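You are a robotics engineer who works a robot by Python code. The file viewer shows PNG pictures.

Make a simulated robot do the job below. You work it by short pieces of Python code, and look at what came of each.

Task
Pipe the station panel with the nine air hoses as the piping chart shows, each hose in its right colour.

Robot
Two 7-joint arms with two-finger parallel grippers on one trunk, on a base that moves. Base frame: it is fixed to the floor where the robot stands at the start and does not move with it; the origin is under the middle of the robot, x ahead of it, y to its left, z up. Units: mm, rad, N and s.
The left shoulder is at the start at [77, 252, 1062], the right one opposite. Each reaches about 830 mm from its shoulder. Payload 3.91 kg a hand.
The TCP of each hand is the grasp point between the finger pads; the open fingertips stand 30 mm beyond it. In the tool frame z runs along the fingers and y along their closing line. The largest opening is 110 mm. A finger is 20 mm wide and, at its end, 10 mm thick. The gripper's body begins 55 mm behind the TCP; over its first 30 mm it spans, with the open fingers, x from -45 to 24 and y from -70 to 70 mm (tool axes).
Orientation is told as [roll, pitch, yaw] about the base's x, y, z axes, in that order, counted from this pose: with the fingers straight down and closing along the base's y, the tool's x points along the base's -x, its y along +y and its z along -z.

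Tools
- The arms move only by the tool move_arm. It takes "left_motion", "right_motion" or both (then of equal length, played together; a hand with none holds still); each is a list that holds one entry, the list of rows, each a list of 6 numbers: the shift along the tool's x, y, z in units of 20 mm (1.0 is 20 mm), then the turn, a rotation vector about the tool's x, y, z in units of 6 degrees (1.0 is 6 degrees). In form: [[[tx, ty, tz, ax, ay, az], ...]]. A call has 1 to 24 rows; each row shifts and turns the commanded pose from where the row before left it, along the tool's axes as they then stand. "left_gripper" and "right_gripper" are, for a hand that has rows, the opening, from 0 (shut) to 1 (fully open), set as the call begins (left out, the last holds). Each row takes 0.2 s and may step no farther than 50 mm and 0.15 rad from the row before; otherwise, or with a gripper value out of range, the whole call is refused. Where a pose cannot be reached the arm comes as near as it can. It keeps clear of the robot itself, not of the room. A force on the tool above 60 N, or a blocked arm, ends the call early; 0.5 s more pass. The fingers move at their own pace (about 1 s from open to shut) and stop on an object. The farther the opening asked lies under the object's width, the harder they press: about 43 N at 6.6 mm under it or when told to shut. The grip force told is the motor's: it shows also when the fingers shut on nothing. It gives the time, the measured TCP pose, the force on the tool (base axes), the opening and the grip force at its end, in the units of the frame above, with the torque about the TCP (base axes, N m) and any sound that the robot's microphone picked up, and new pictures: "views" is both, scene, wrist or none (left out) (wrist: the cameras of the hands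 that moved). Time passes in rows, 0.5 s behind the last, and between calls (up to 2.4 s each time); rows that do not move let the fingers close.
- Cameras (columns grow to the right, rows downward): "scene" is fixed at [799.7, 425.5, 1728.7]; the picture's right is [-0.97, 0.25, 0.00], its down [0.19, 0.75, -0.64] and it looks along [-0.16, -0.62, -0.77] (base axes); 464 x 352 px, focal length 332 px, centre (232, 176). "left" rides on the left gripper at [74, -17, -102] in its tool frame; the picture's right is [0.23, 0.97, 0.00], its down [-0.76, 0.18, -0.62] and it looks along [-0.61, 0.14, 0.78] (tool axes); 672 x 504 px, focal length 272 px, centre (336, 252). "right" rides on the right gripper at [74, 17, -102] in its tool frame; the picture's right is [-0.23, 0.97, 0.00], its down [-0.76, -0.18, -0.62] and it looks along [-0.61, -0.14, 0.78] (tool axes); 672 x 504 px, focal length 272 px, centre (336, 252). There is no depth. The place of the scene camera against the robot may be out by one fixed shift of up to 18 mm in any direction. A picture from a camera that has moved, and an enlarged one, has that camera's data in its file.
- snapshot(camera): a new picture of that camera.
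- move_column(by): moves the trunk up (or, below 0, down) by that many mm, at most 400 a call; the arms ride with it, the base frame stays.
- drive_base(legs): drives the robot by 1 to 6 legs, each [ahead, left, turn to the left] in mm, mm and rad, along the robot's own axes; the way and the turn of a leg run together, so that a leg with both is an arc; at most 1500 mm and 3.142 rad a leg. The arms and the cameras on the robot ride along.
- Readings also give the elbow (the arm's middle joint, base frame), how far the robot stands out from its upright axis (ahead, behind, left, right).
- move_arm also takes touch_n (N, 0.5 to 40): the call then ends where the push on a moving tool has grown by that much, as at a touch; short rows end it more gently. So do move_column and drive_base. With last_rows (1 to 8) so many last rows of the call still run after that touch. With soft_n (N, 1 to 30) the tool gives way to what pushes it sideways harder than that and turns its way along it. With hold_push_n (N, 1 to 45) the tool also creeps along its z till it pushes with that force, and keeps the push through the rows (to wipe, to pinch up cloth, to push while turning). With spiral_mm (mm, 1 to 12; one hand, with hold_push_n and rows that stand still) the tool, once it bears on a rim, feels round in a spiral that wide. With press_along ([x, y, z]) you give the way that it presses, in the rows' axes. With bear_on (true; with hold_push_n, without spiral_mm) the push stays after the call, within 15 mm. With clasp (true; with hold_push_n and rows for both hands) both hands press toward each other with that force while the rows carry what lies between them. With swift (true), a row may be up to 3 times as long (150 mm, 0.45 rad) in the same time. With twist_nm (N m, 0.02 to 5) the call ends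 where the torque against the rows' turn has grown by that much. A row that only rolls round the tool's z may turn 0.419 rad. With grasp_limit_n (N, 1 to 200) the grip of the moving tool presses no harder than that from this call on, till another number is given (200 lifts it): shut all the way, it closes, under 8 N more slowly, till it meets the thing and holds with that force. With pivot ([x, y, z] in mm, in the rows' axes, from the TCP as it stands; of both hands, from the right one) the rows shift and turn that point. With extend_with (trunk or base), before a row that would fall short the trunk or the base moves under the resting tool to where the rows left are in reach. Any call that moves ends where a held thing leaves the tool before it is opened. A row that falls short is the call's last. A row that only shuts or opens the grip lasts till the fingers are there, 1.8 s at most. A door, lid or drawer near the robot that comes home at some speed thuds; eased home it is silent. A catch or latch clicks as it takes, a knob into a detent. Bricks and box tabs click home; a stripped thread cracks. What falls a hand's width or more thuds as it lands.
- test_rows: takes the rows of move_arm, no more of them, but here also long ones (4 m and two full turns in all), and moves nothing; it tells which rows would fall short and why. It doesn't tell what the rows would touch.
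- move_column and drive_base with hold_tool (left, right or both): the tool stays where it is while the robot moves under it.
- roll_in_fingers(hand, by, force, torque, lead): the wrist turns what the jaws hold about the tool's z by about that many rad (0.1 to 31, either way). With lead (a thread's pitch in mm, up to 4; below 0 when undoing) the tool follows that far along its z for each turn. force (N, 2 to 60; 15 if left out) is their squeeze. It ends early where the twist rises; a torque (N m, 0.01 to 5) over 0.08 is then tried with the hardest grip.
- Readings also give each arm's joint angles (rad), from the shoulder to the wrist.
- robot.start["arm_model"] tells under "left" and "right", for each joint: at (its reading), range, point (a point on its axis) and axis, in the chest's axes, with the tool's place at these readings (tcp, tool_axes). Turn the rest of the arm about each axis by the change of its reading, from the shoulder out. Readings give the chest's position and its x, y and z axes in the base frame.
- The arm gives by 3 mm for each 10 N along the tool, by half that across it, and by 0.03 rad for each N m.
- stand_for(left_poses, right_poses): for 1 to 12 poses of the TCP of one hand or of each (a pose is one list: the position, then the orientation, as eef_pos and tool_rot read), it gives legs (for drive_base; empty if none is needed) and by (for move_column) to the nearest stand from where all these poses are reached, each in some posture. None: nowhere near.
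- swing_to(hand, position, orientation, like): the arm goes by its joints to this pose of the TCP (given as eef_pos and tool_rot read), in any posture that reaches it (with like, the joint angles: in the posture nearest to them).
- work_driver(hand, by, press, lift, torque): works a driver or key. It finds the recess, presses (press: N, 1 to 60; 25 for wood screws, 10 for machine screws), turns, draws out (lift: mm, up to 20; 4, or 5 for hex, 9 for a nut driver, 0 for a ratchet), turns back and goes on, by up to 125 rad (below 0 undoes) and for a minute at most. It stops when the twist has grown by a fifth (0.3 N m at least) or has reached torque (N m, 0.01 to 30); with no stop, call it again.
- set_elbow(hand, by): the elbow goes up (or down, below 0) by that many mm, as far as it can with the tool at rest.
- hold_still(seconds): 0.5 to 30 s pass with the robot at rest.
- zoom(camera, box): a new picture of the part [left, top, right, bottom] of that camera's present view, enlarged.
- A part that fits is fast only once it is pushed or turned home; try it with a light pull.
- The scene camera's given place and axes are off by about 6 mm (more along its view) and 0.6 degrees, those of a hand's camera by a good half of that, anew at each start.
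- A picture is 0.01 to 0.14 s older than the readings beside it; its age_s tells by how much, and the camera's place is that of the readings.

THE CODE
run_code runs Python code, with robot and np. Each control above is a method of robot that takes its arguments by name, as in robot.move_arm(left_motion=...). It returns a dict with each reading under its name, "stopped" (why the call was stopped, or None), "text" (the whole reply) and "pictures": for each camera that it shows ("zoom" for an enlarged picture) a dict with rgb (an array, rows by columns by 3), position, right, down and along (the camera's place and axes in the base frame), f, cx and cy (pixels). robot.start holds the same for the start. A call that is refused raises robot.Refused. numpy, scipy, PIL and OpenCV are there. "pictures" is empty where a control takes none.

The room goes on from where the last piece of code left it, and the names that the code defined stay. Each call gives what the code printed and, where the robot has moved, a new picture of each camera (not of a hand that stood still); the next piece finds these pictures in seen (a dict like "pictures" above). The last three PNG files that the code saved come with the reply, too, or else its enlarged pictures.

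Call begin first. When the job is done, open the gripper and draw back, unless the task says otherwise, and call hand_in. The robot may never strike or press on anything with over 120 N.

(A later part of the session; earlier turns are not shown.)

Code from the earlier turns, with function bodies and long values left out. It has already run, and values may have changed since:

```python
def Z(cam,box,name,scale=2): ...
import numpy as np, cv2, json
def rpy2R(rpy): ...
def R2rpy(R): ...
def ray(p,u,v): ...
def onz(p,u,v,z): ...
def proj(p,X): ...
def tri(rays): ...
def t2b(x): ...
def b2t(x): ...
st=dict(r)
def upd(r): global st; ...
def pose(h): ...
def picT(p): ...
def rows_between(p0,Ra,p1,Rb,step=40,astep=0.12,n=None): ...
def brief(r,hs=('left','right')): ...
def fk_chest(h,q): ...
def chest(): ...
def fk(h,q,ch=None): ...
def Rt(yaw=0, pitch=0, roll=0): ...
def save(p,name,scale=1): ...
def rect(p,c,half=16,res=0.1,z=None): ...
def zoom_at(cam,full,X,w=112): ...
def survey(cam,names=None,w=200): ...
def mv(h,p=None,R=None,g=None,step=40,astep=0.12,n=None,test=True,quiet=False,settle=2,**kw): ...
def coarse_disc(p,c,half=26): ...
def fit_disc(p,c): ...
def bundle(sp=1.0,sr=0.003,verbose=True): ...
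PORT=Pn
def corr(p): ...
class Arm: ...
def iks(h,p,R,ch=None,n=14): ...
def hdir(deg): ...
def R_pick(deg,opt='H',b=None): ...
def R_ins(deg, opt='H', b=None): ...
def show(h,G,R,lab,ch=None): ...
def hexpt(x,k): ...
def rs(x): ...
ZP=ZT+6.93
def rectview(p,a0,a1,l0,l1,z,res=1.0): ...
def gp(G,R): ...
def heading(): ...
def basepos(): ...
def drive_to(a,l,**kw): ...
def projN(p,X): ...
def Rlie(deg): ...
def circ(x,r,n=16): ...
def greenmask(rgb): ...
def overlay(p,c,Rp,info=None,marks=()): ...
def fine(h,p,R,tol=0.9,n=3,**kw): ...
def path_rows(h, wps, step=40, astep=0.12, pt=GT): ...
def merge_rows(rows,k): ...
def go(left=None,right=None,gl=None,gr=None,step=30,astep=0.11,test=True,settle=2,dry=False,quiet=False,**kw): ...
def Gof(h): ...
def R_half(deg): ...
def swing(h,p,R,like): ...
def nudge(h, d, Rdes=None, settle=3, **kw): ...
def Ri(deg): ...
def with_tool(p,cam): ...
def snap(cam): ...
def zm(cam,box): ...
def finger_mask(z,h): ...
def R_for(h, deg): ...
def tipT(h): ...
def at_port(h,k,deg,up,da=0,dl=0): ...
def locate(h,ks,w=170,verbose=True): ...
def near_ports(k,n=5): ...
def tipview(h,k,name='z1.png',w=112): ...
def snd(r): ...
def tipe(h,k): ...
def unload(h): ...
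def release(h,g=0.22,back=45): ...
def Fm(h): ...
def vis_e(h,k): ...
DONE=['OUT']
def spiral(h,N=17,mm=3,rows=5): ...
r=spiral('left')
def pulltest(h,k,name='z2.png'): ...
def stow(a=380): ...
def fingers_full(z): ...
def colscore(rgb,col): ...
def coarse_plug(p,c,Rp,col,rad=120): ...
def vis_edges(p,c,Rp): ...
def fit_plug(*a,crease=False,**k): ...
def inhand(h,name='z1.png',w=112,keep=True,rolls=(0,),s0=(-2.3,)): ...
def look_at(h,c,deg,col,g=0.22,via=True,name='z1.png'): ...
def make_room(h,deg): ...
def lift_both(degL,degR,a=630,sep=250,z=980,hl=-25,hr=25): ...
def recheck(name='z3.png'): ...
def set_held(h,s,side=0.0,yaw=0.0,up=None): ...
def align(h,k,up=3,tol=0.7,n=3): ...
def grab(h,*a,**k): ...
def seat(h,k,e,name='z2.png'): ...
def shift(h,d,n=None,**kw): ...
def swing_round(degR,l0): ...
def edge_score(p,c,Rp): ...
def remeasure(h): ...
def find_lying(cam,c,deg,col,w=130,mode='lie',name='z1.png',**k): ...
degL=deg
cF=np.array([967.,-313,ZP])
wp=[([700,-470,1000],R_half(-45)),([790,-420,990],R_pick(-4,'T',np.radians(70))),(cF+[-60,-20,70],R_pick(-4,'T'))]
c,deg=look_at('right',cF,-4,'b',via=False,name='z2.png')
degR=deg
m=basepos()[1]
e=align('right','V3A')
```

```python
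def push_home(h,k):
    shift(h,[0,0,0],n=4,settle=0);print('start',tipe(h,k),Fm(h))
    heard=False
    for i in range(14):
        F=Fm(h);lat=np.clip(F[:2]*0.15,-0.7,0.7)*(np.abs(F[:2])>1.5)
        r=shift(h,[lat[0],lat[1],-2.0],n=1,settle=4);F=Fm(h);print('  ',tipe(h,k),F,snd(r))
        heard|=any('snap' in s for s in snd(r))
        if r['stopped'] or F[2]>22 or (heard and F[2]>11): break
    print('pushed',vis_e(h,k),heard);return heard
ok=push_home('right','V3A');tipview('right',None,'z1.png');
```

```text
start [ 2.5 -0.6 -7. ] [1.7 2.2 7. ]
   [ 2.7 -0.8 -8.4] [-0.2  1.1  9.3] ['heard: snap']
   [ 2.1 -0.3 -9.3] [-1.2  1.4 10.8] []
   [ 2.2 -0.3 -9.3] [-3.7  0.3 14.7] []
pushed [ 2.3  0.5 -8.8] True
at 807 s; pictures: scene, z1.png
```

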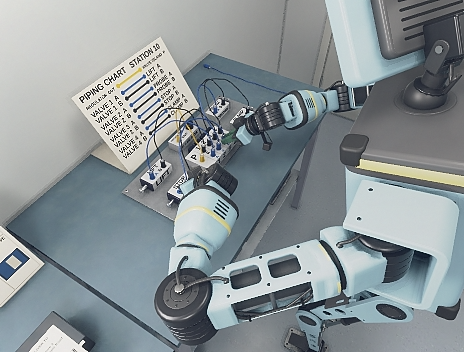

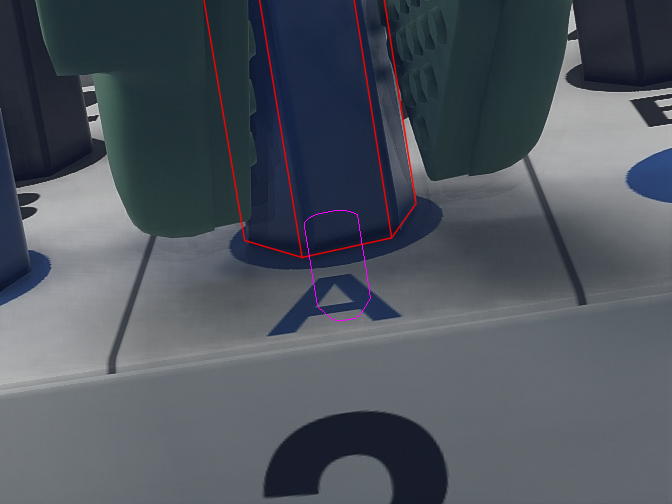

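```python
def seat(h,k,e,name='z2.png'):
    if np.linalg.norm(e[:2])>0.7: shift(h,[-0.7*e[0],-0.7*e[1],-0.5],n=1,settle=2)
    r=shift(h,[0,0,-e[2]-4],n=7,settle=0,touch_n=3);shift(h,[0,0,0],n=2,settle=0)
    e=vis_e(h,k);print('first touch',e)
    if e[2]<-2.2: heard=push_home(h,k)
    else:
        r=spiral(h);heard=any('snap' in s for s in snd(r));print([l for l in r['text'].split('\n') if 'went since' in l],snd(r),str(r['stopped'])[:70])
        e=vis_e(h,k);print('pushed',e)
        if not heard and e[2]<-3: heard=push_home(h,k)
    if not heard: tipview(h,k,name);raise RuntimeError('no snap')
    pulltest(h,k,name)
pulltest('right','V3A',name='z1.png')
release('right')
go(right=[([610,110,985],Ri(18))],step=20,quiet=True)
go(left=[at_port('left','STOPA',-20,16)],step=10)
e=align('left','STOPA')
seat('left','STOPA',e)
release('left')
go(left=[([615,450,990],Ri(-20))],step=20,quiet=True)
save(zm('scene',[130,70,270,200]),'z3.png',2)
```

```text
pulled [ 1.9  0.4 -8.7] [ 2.1  3.5 -4.7]
unloaded [-0.1  0.7 -0. ]
opened 24.2 [0.1 0.2 0.2]
back [680.1 151.7 932. ] [-0.  -0.1  0.2] None []
left G [716.2 414.  929.1] err [-0.2 -1.2  0.4] 0.2deg F [ 0.6 -0.2  0.2] w 14.3 q [1.57, 0.79, -1.64, 1.93, 0.58, -0.93, 1.12]
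tip-port [-0.9 -0.6 16.3] lean [-0.  0.]
tip-port [0.5 0.5 2.6] lean [0.1 0. ]
tip-port [0.6 0.6 2.8] lean [0.1 0. ]
first touch [-0.5  0.   0.3]
['the left tool went since the first touch: [-0.3, 1.2, -7.6]'] ['heard: snap'] stopped in row 5 (left hand): it sank and bears again, or is held from
pushed [-1.1 -0.5 -8.1]
pulled [-0.5 -0.1 -8.5] [-1.7 -2.1 -4.2]
unloaded [-0.6  0.6 -0.4]
opened 24.3 [ 0.2 -0.6 -0.4]
back [682.5 427.9 934.6] [ 0.5  0.9 -0.1] None []
at 840 s; pictures: scene, right, left, z1.png, z2.png, z3.png
```

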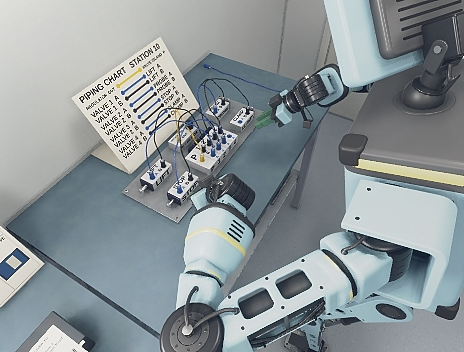

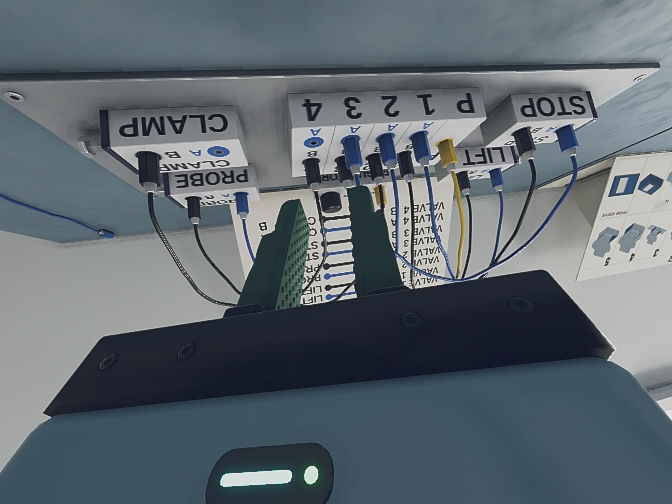

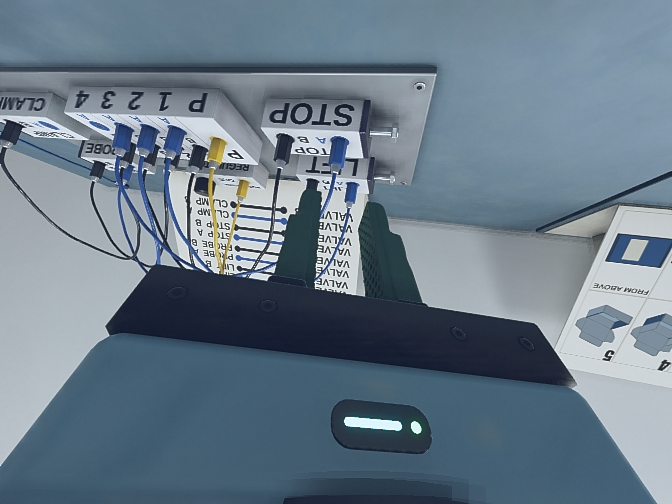

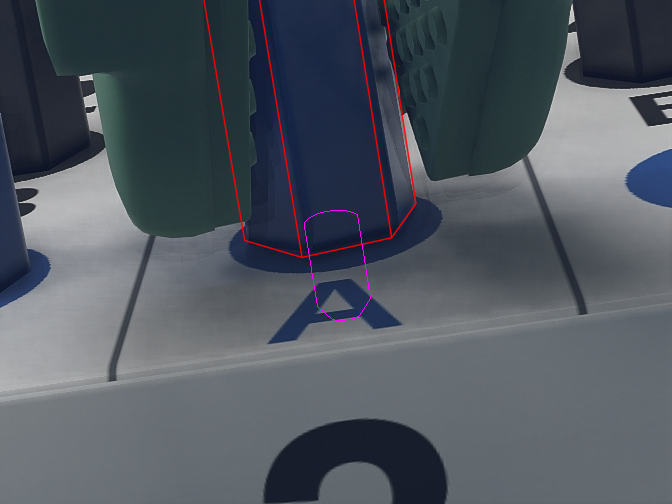

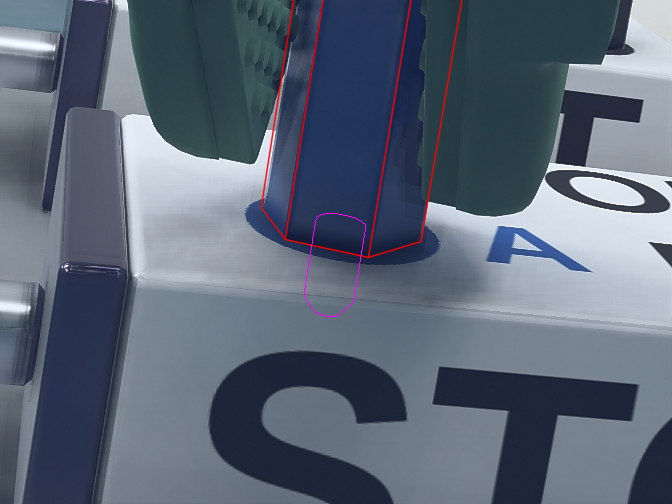

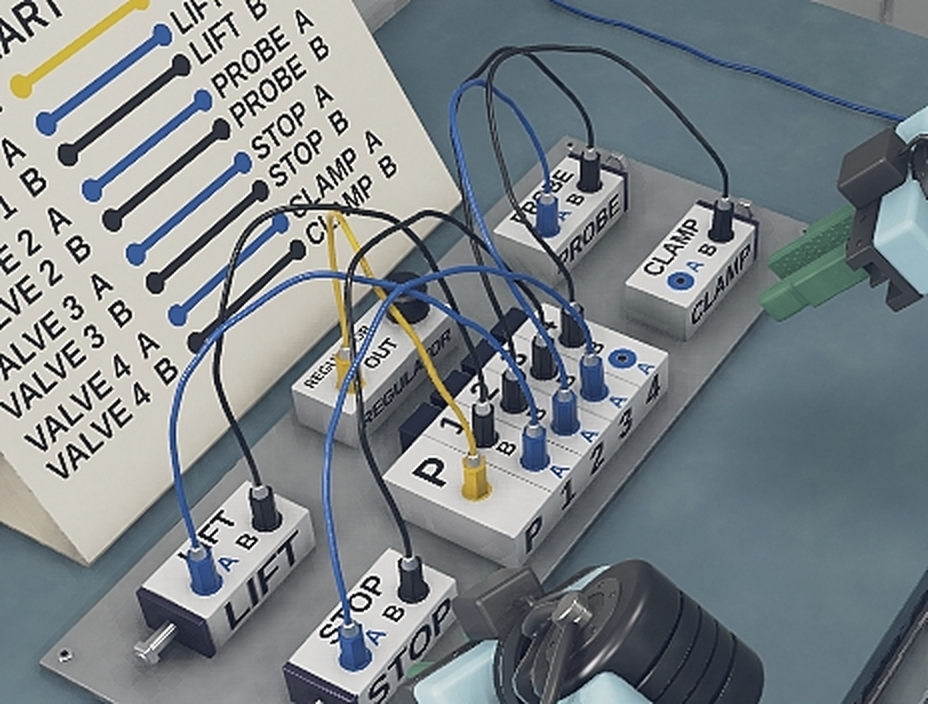

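```python
stow(335)
drive_to(145,-262)
drive_to(205,-255)
cN=np.array([613.5,-259,ZP])
go(left=[([560,-150,1000],R_half(135)),(cN+[5,0,110],R_half(180)),(cN+[15,0,32],R_pick(180,'T')),(cN,R_pick(180,'T')),(cN+[-100,0,10],R_pick(180,'T'))],dry=True)
cF=np.array([945.,-262,ZP])
wp=[([690,-490,1000],R_half(-45)),([770,-400,990],R_pick(0,'T',np.radians(70))),(cF+[-60,-20,70],R_pick(0,'T'))]
go(right=wp+[(cF+[-15,0,32],R_pick(0,'T')),(cF+[3,0,0],R_pick(0,'T'))],dry=True)
print(chest()[0])
```

```text
base [ 152.9 -268. ] 0.007 stop None
base [ 200.1 -253.1] 0.012 stop None
every row is in reach
every row is in reach
[ 215.1 -257.6 1226.8]
at 850 s; pictures: scene, right, left
```

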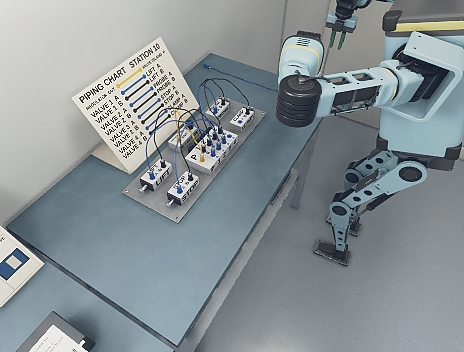

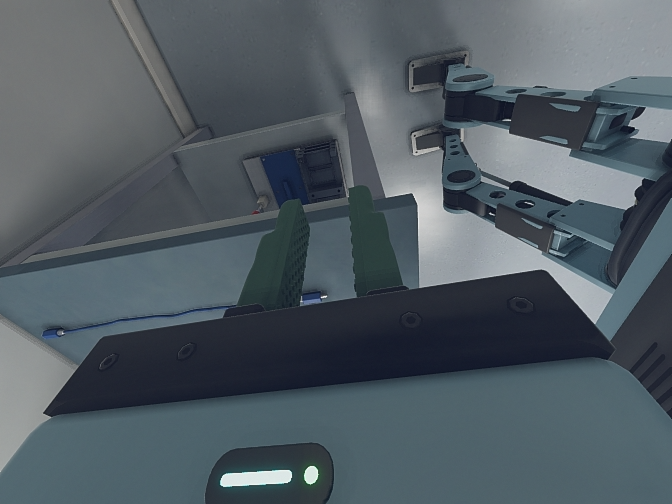

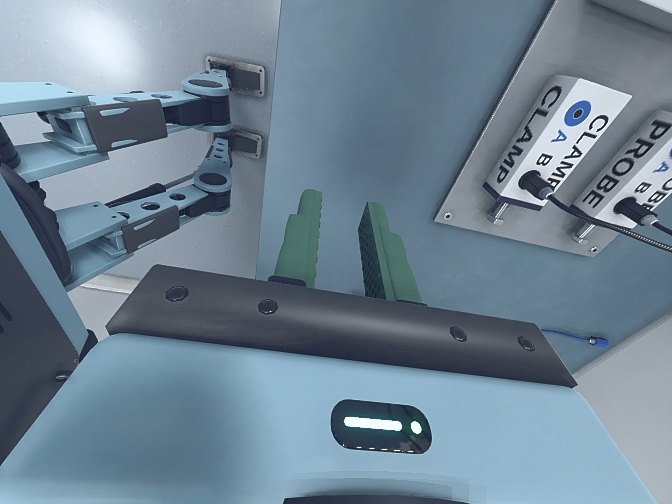

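```python
go(left=[([560,-150,1000],R_half(135)),(cN+[5,0,110],R_half(180))],step=25)
c,deg=look_at('left',cN,180,'b',via=False,name='z2.png')
print(b2t(st['left_elbow']),st['left_joint angles'])
grab('left',c,deg,'b',name='z1.png');degL=deg
```

```text
left G [ 618.4 -259.2  963.7] err [-0.1 -0.2 -3. ] 0.1deg F [1.  0.3 0. ] w 24.3 q [1.87, 0.22, -1.7, 1.71, 1.57, -1.45, 1.48]
plug [ 616.7 -258.3  856.7] deg 179.1 edge 6384 {'n': 51, 'rms': 0.02, 'inl': 0.96}
[ 543.1  -87.5 1129.1] [1.574, -0.168, -1.663, 0.527, 1.979, -1.911, 0.735]
plug [ 616.  -256.8  856.7] deg 179.2 edge 7181 {'n': 58, 'rms': 0.47, 'inl': 1.0}
  offset [-1.9  2.8  0. ]
plug [ 616.4 -257.   856.7] deg 179.3 edge 7177 {'n': 58, 'rms': 0.01, 'inl': 0.98}
  offset [-0.3  0.6  0. ]
corner z 849.5 F [-1.1  0.4  0.5] stopped in row 18 (left hand): the force on the tool changed
width 14.2 grip 42.8 F [ 0.4 -0.2  0.5]
left held along/side [-1.7 -0.2] yaw -0.1 roll 0 {'n': 79, 'rms': 0.11, 'inl': 0.91}
at 863 s; pictures: scene, left, z2.png, z1.png
```

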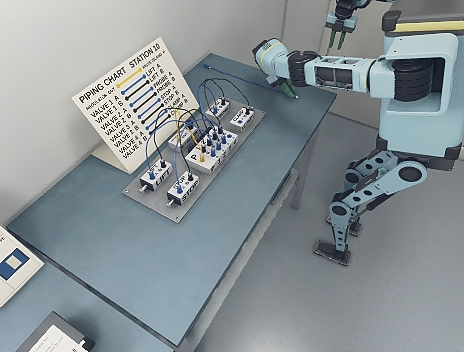

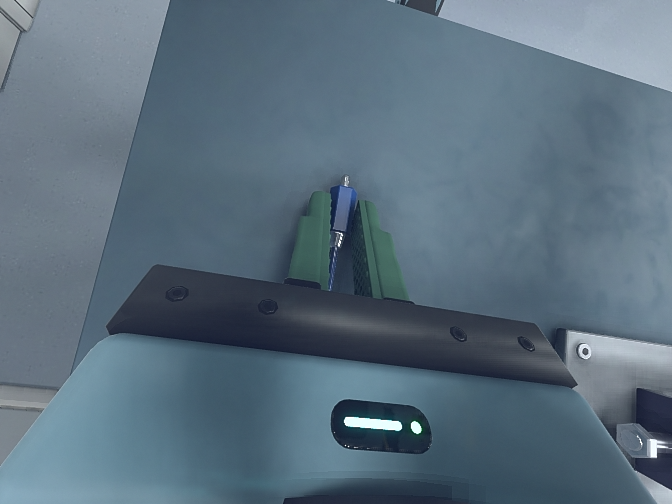

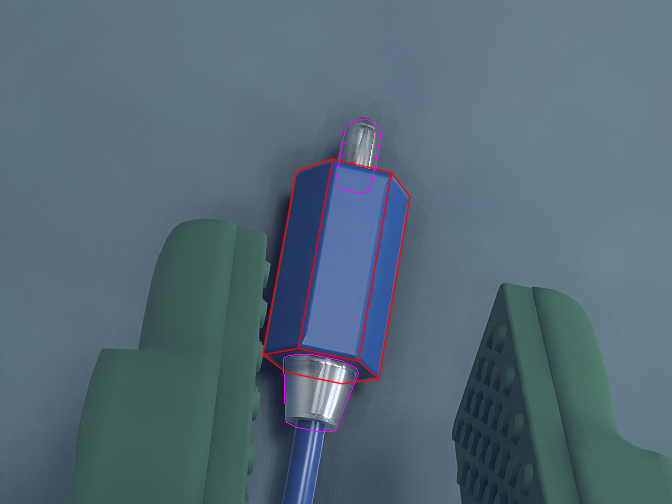

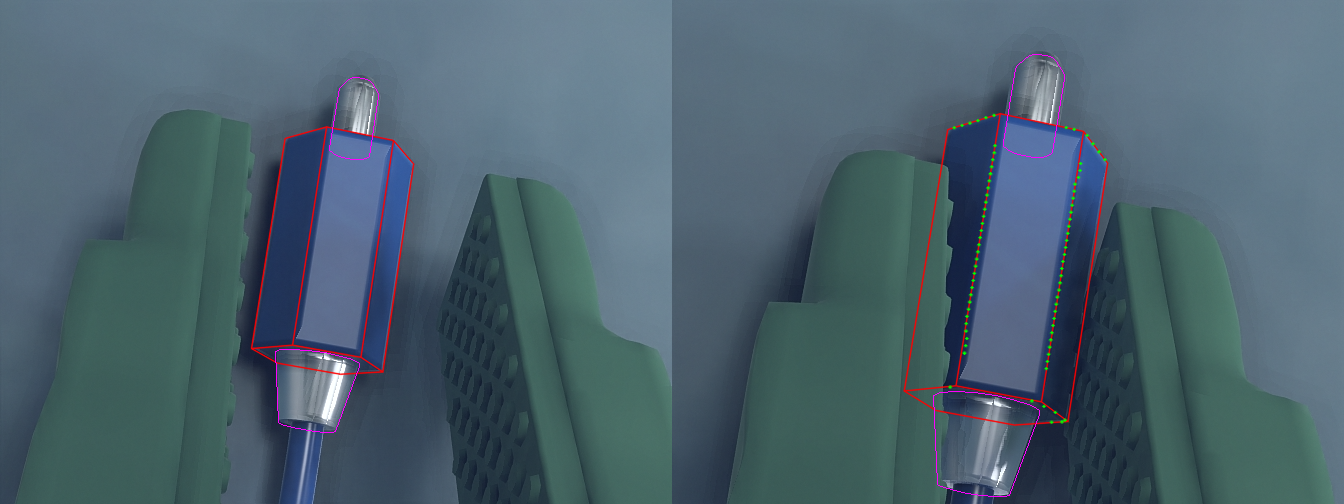

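```python
g=Gof('left')
go(left=[(g+[-4,0,10],R_pick(degL,'T')),(g+[-115,0,10],R_pick(degL,'T'))],step=8)
g=Gof('left');go(left=[(g+[14,0,15],R_half(degL))],step=10,astep=0.08)
fr=corr(snap('right'));save(rectview(fr,450,1150,-450,-100,ZP,1.0),'z3.png')
cF=np.array([942.,-263,ZP])
go(right=wp,step=25)
c,deg=look_at('right',cF,0,'b',via=False,name='z2.png')
```

```text
left G [ 497.  -257.1  866.5] err [-1.6  0.8  1.3] 0.6deg F [ 0.7 -0.1  0.2] w 14.2 q [1.47, 0.14, -1.65, 1.38, 1.96, -1.66, 1.21]
left G [ 512.3 -257.5  881.8] err [ 1.3 -0.5  0.3] 0.2deg F [-0.6 -0.6 -0.7] w 14.2 q [1.69, 0.22, -1.79, 2.01, 1.31, -1.41, 1.8]
right G [ 885.6 -282.3  929.5] err [ 0.6 -0.3  2.8] 0.3deg F [ 0.6 -0.9 -0.8] w 24.2 q [1.54, 0.18, -1.48, 1.23, 0.53, -1.16, -1.9]
plug [ 934.  -262.5  856.7] deg -0.6 edge 6019 {'n': 56, 'rms': 0.02, 'inl': 1.0}
at 876 s; pictures: scene, right, left, z3.png, z2.png
```

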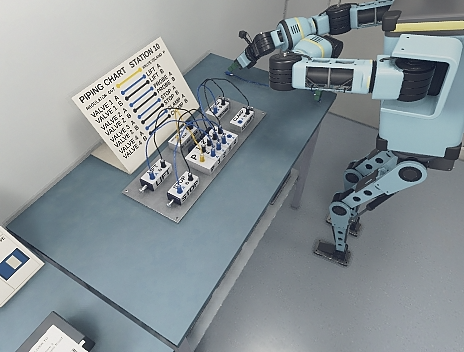

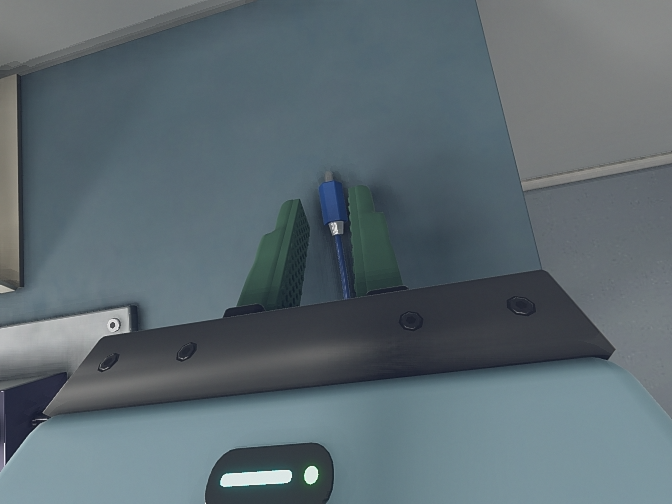

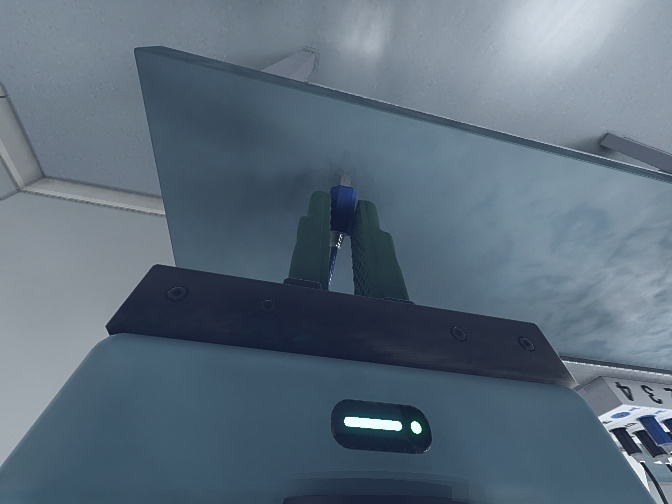

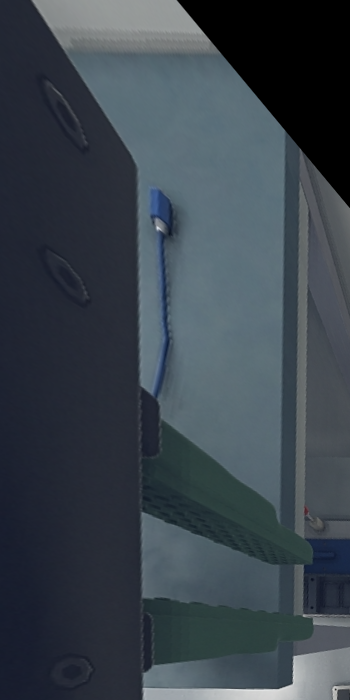

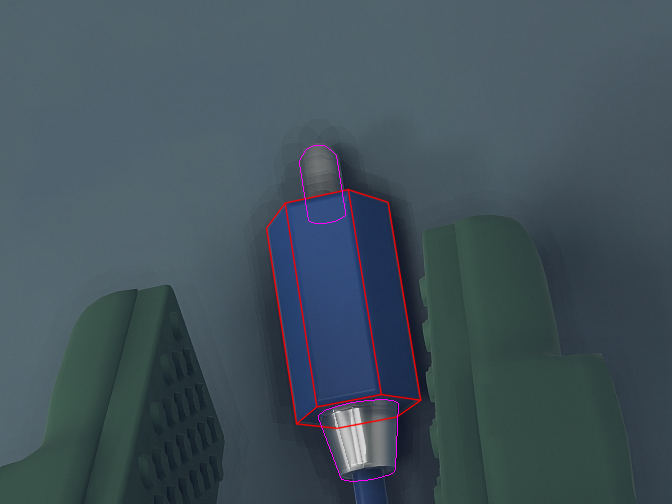

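```python
grab('right',c,deg,'b',name='z2.png');degR=deg
swing_round(degR,0)
drive_to(145,-250)
drive_to(145,35)
m=basepos()[1]
go(left=[([620,m+105,980],Ri(0))],right=[([620,m-140,980],Ri(22))],step=15,astep=0.08)
go(left=[at_port('left','V4A',6,28,da=-40,dl=-4),at_port('left','V4A',6,15)],right=[([635,-105,965],Ri(22)),([645,-105,958],Ri(22))],step=10)
e=align('left','V4A')
save(np.hstack([tipview('left',None,None),tipview('right',None,None)]),'z1.png')
save(zm('scene',[130,70,270,200]),'z3.png',2)
```

```text
plug [ 934.5 -263.   856.7] deg -0.6 edge 6554 {'n': 64, 'rms': 0.25, 'inl': 0.95}
  offset [ 1.9 -0.2  0. ]
plug [ 935.8 -262.7  856.7] deg -0.8 edge 4608 {'n': 60, 'rms': 0.49, 'inl': 0.98}
  offset [ 0.3 -0.6  0. ]
corner z 849.7 F [-0.  -0.3  0. ] stopped in row 14 (right hand): the force on the tool change
width 14.3 grip 42.8 F [ 0.6  0.2 -0.7]
right held along/side [-2.9 -0.2] yaw -0.2 roll 0 {'n': 86, 'rms': 0.3, 'inl': 0.85}
left G [550.6 -81.9 965.7] err [0.3 1.1 0.7] 0.4deg F [ 0.   1.  -0.2] w 14.2 q [1.89, 0.81, -1.73, 2.26, 1.5, -1.45, -0.12]
right G [ 559.2 -423.3  965.2] err [-1.1 -0.3  0.2] 0.6deg F [ 0.3 -0.7  0.2] w 14.3 q [1.46, 0.77, -1.24, 2.24, 1.37, -1.77, -0.17]
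base [ 145.5 -254.3] 0.006 stop None
base [148.9  37.4] 0.012 stop None
left G [620.4 141.9 978.9] err [ 0.4 -0.5 -1.1] 0.4deg F [-0.2 -0.6 -0.4] w 14.2 q [1.6, 0.57, -1.61, 2.24, 0.52, -1.63, 1.63]
right G [622.  -99.8 979.5] err [ 2.   2.9 -0.5] 0.2deg F [ 0.1 -0.4 -0.6] w 14.3 q [1.1, 0.83, -1.04, 2.32, 0.55, -1.35, 0.92]
left G [708.3 123.4 927.4] err [ 0.8  0.6 -0.2] 0.3deg F [ 0.   0.6 -0.6] w 14.2 q [1.55, 0.42, -1.63, 1.83, 0.46, -1.46, 1.61]
right G [ 643.  -105.6  957.1] err [-2.  -0.6 -0.9] 0.4deg F [ 0.6 -0.3 -0.2] w 14.3 q [1.08, 0.83, -1.04, 2.22, 0.54, -1.25, 0.86]
tip-port [ 0.   0.7 14.9] lean [ 0.1 -0.4]
tip-port [ 0.3 -0.   3.3] lean [ 0.1 -0.4]
at 908 s; pictures: scene, right, left, z2.png, z1.png, z3.png
```

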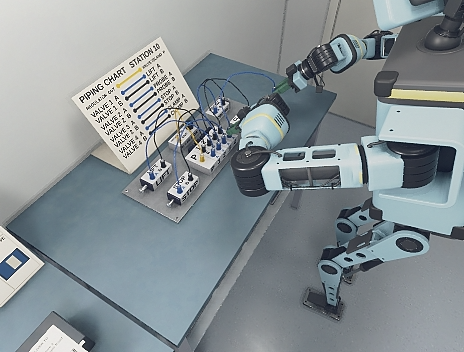

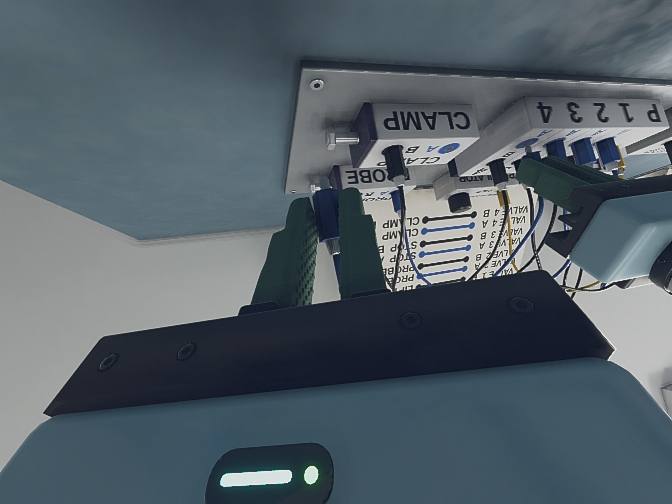

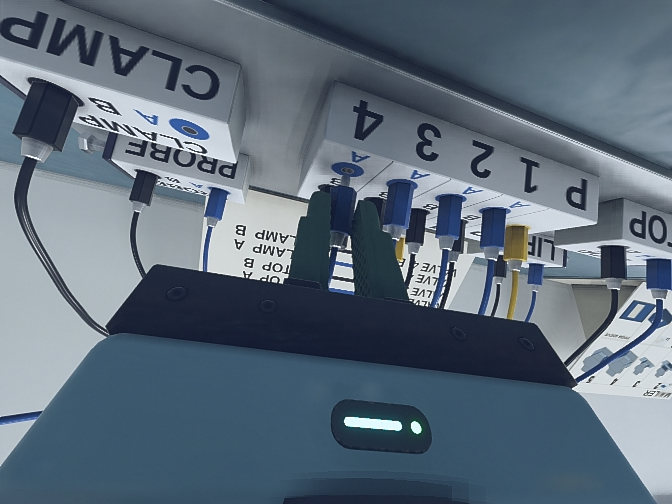

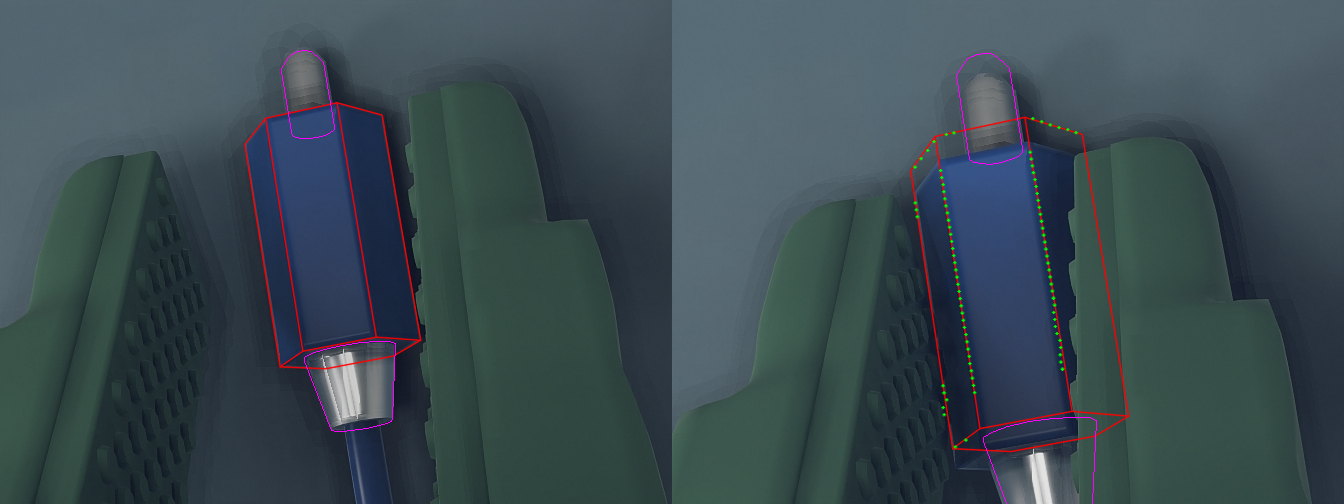

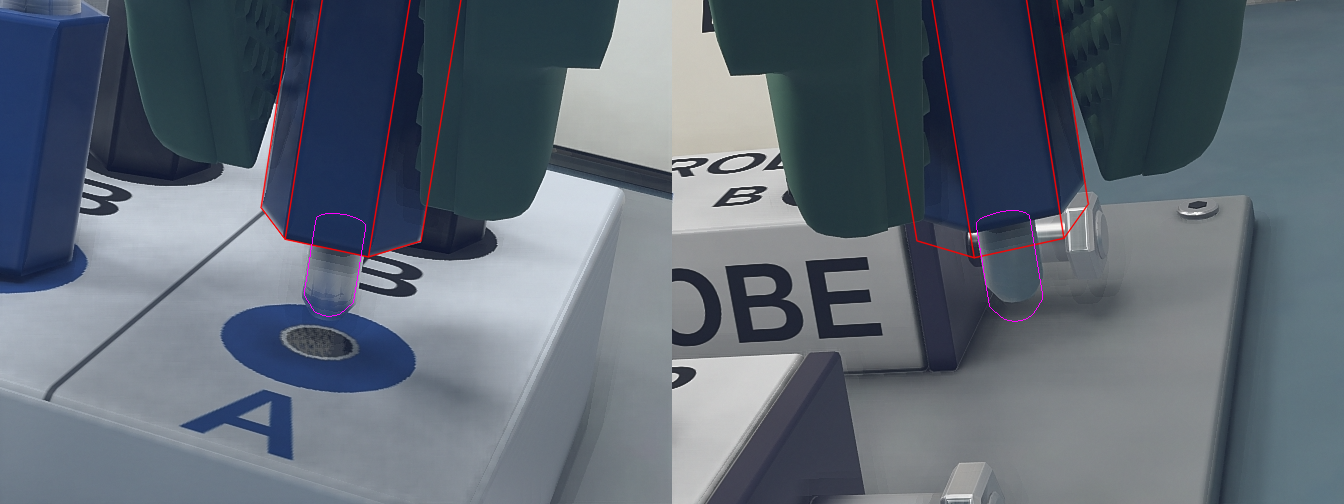

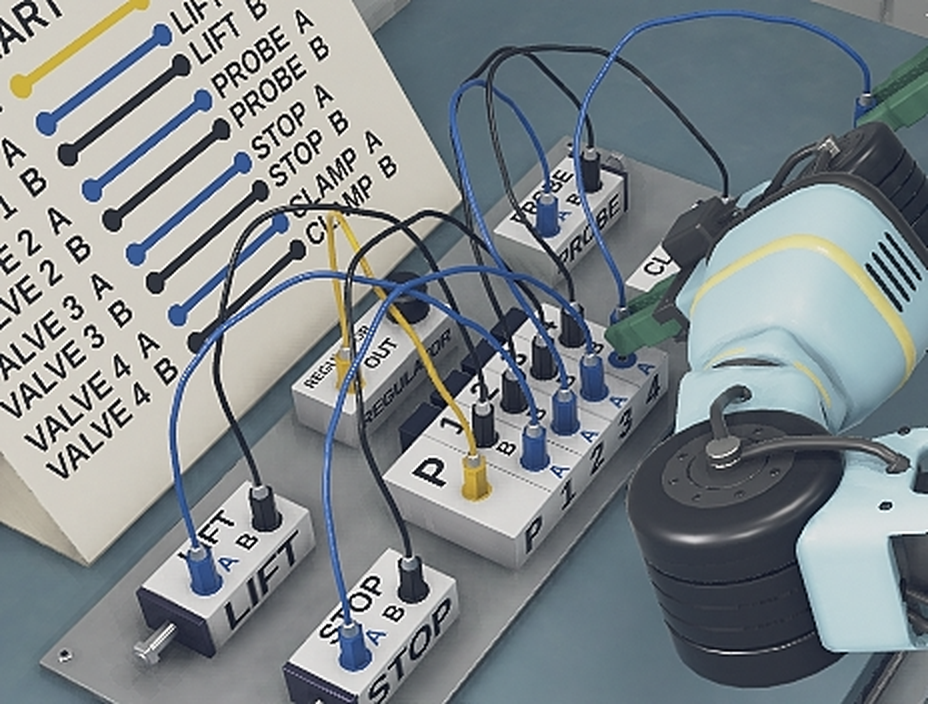

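```python
seat('left','V4A',e,name='z2.png')
release('left')
go(left=[([625,135,975],Ri(0)),([600,270,990],Ri(-18))],step=18,quiet=True)
remeasure('right')
go(right=[([645,0,955],Ri(10)),at_port('right','CLAMPA',6,28,da=-40,dl=-4),at_port('right','CLAMPA',6,15)],step=10)
e=align('right','CLAMPA');tipview('right',None,'z1.png')
save(zm('scene',[130,70,270,200]),'z3.png',2)
```

```text
first touch [-0.5  0.8  0.9]
['the left tool went since the first touch: [-1.2, 0.7, -7.0]'] ['heard: snap'] stopped in row 5 (left hand): it sank and bears again, or is held from
pushed [ 0.9  0.4 -8.6]
pulled [ 1.9  0.1 -8.8] [-2.6 -0.5 -6.1]
unloaded [-0.8  0.2  1.9]
opened 24.3 [0.4 0.4 0.5]
back [671.8 117.8 931.5] [ 0.4 -0.  -0.1] None []
right remeasured [3095.38, -4.95, -0.4]
right G [709.5  34.9 924.5] err [-0.8 -0.5  0. ] 0.4deg F [ 0.5  0.1 -0.6] w 14.3 q [1.16, 0.24, -1.17, 1.73, 0.2, -1.48, 1.1]
tip-port [-0.7  0.7 15.7] lean [0.1 0.2]
tip-port [1.1 0.7 3.4] lean [0.1 0.1]
tip-port [-0.9 -0.   2.6] lean [0.2 0.3]
at 933 s; pictures: scene, right, left, z2.png, z1.png, z3.png
```

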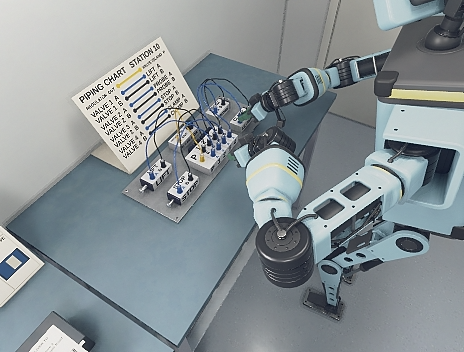

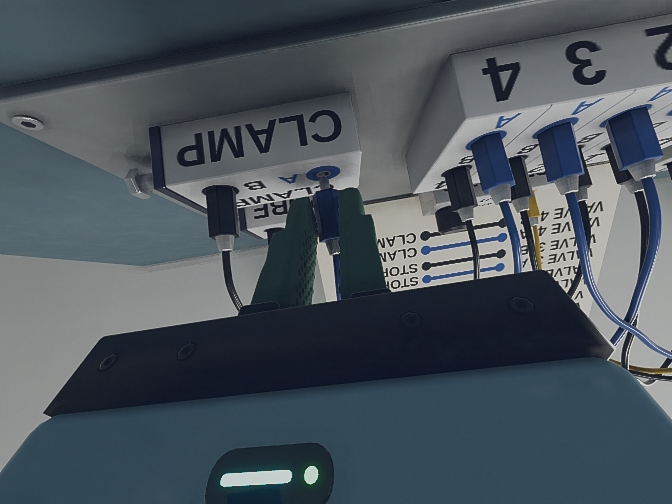

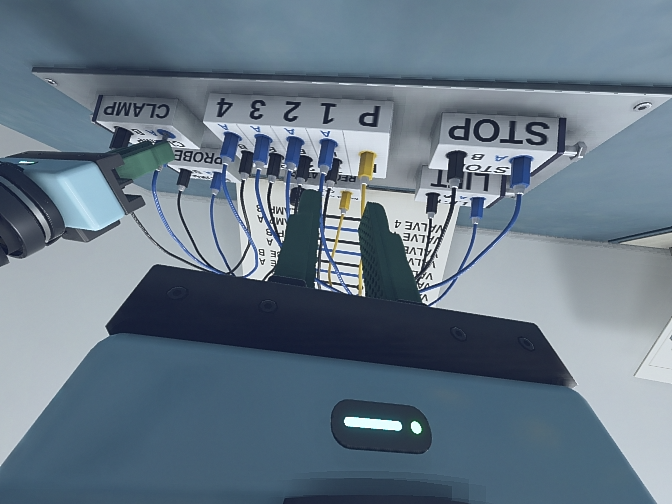

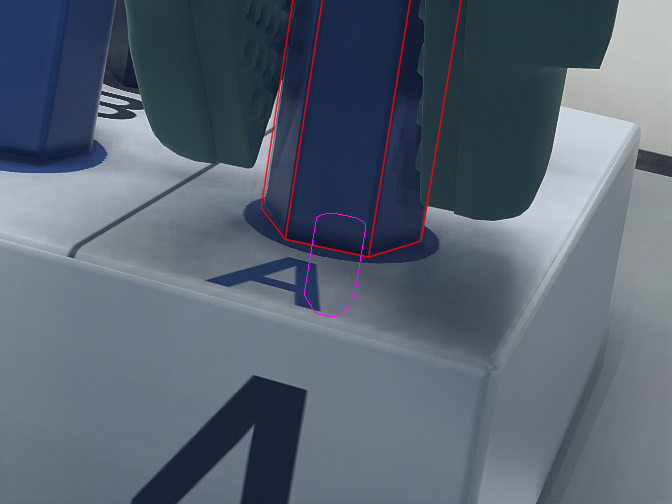

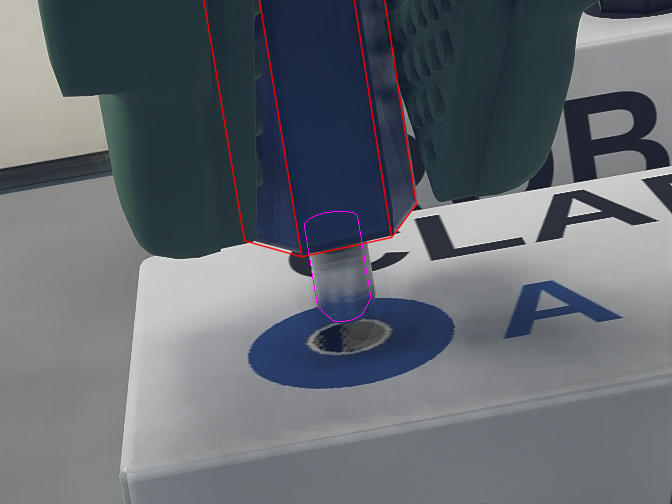

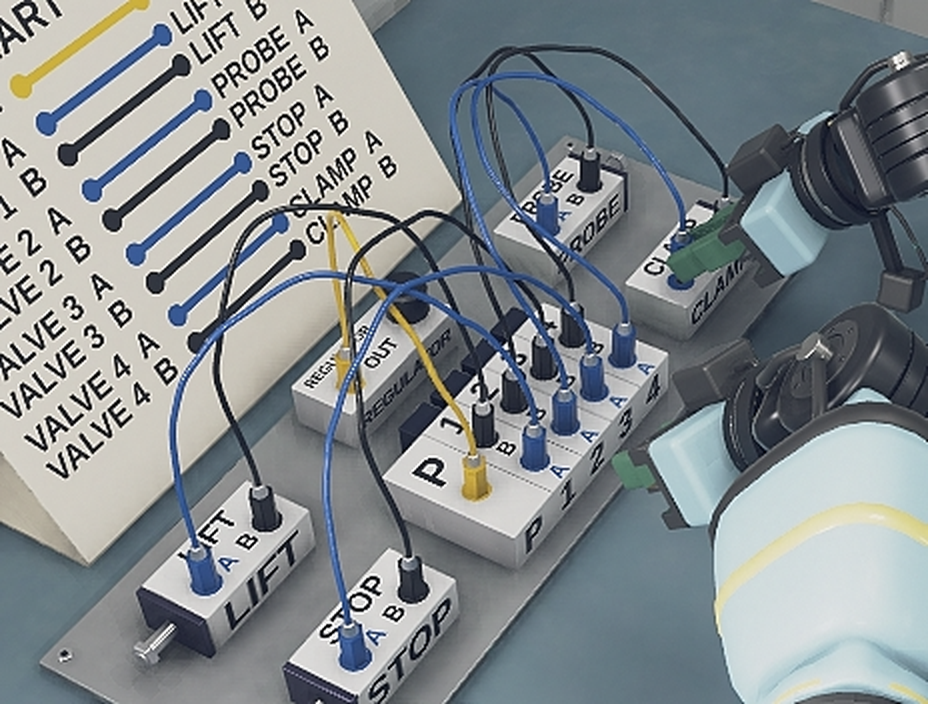

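```python
seat('right','CLAMPA',e,name='z2.png')
release('right')
go(right=[([600,10,960],Ri(8))],step=18,quiet=True)
go(left=[([610,330,960],Ri(-10))],step=18,quiet=True)
print(DONE,len(DONE))
fs={h:corr(snap(h)) for h in('left','right')}
ims=[]
for k in PORT:
    h='left' if PORT[k][1]>180 else 'right'
    z=corr(zoom_at(h,fs[h],PORT[k]+[0,0,12],112));u,v=proj(z,PORT[k]+[0,0,12]);im=z['rgb'].copy()
    for X in(PORT[k]+[0,0,26],): cv2.drawMarker(im,tuple(int(t) for t in proj(z,X)),(255,0,0),cv2.MARKER_CROSS,20,2)
    im=np.pad(im,((300,300),(300,300),(0,0)))[int(v)+100:int(v)+500,int(u)+140:int(u)+460][::-1,::-1]
    im=cv2.resize(im,(240,300));cv2.putText(im,k,(4,20),cv2.FONT_HERSHEY_SIMPLEX,0.7,(255,0,0),2);ims.append(im)
save(np.vstack([np.hstack(ims[i:i+6]) for i in range(0,18,6)]),'z1.png')
```

```text
first touch [ 1.1  0.9 -0.4]
['the right tool went since the first touch: [-0.6, 1.4, -7.5]'] ['heard: snap'] stopped in row 5 (right hand): it sank and bears again, or is held fro
pushed [  1.6   0.4 -10. ]
pulled [  1.7   0.4 -10.1] [-1.4 -0.1 -7.1]
unloaded [0.8 0.7 2.7]
opened 24.5 [-0.8 -0.2 -0.1]
back [677.2  32.5 929. ] [-0.6 -0.3  0.2] None []
['OUT', 'P', 'LIFTB', 'V1B', 'PROBEB', 'V2B', 'LIFTA', 'V1A', 'V3B', 'STOPB', 'PROBEA', 'V2A', 'V4B', 'CLAMPB', 'V3A', 'STOPA', 'V4A', 'CLAMPA'] 18
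at 954 s; pictures: scene, right, left, z2.png, z1.png
```

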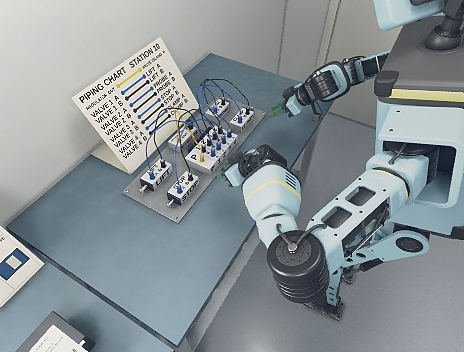

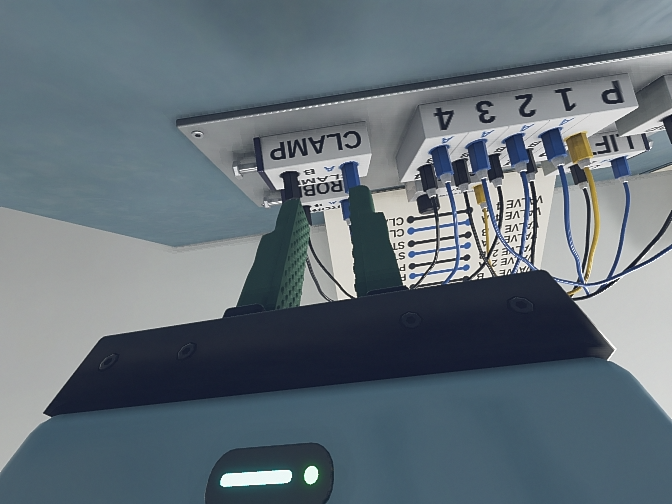

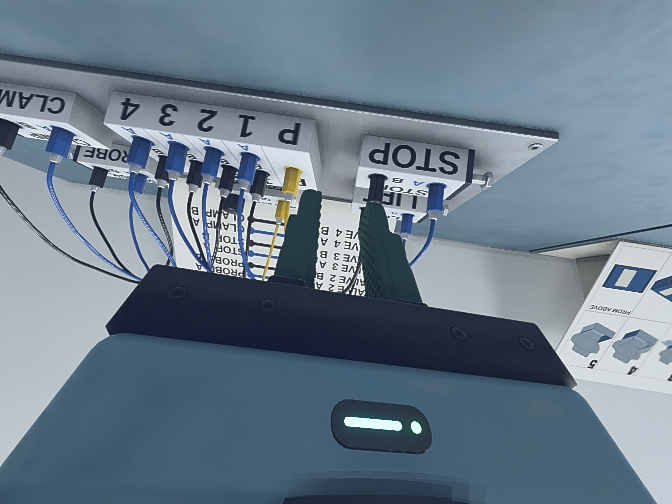

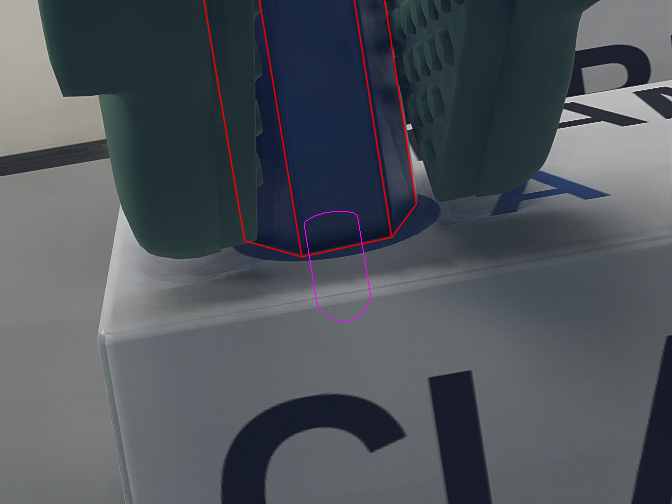

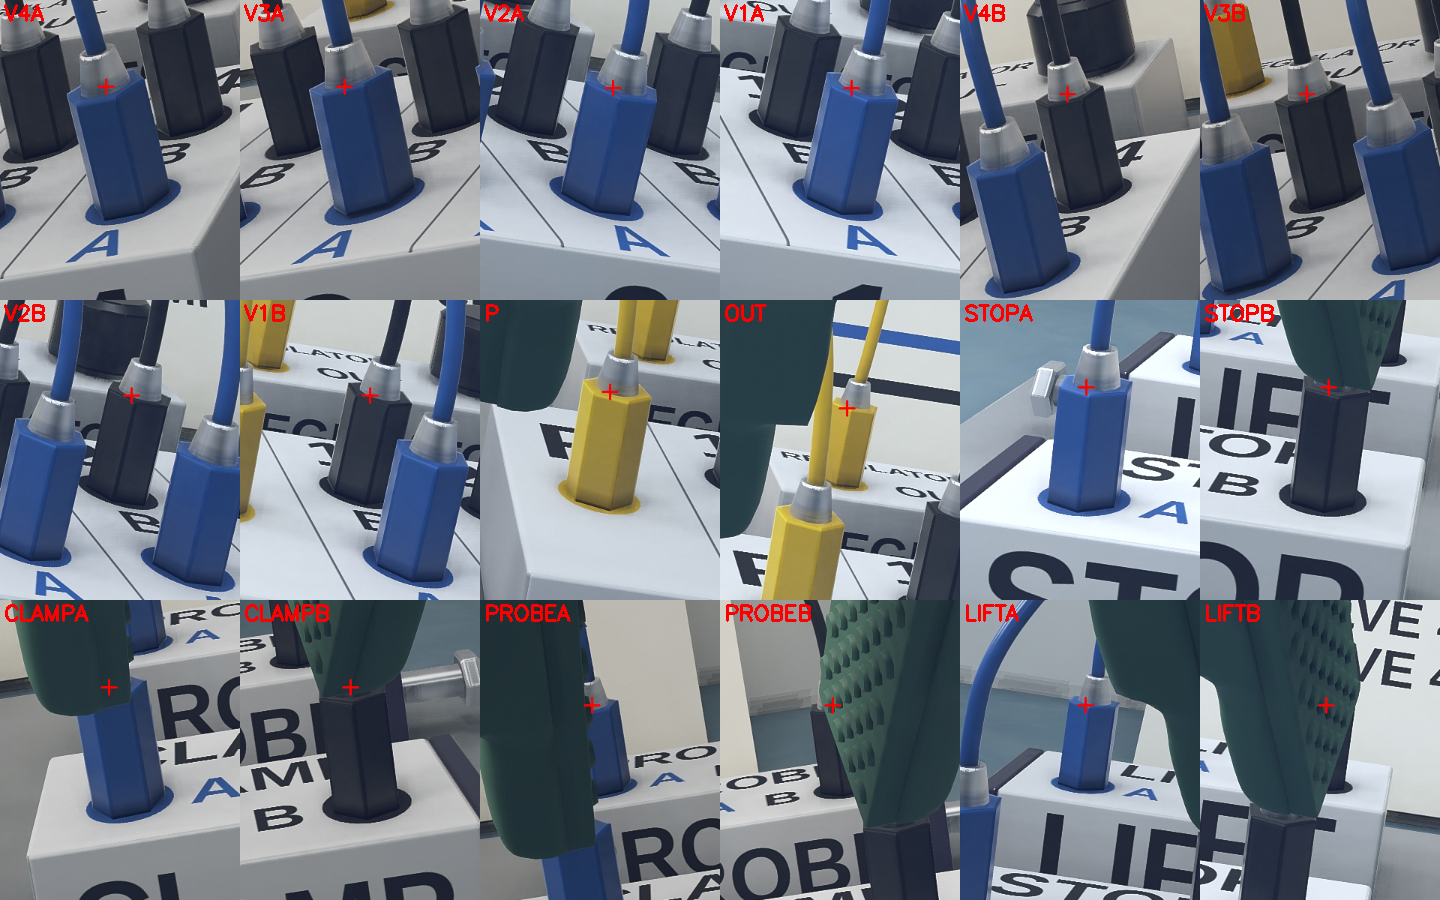

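```python
go(left=[([600,365,990],Ri(-10))],right=[([595,0,990],Ri(5))],gl=1.0,gr=1.0,step=10,settle=5,quiet=True)
fs={h:corr(snap(h)) for h in('left','right')}
a=corr(zoom_at('left',fs['left'],[790,385,905],170))['rgb'][::-1,::-1];b=corr(zoom_at('right',fs['right'],[790,5,905],170))['rgb'][::-1,::-1]
save(np.hstack([a,b]),'z1.png')
go(left=[([560,300,1060],Ri(-25))],right=[([560,-200,1060],Ri(25))],step=20,quiet=True)
drive_to(0,35)
upd(robot.hold_still(seconds=3));brief(r)
save(zm('scene',[115,60,275,225]),'z3.png',2.4)
```

```text
Traceback (most recent call last):
  File "code91", line 6, in <module>
    go(left=[([560,300,1060],Ri(-25))],right=[([560,-200,1060],Ri(25))],step=20,quiet=True)
    ~~^^^^^^^^^^^^^^^^^^^^^^^^^^^^^^^^^^^^^^^^^^^^^^^^^^^^^^^^^^^^^^^^^^^^^^^^^^^^^^^^^^^^^
  File "code28", line 28, in go
    if not tr.startswith('every row is in reach'): raise RuntimeError(tr)
                                                   ^^^^^^^^^^^^^^^^^^^^^^
RuntimeError: right hand would fall short: row 6, 7, 8, 9, 10, 11 (row 6: joint 4 at its end (1 is at the shoulder); short by 7.0 mm and 0.017 rad; the last pose is in reach with the trunk moved by -200.0 mm; with extend_with the robot looks for a place from which the rows are in reach)
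at 956 s; pictures: scene, right, left, z1.png
```

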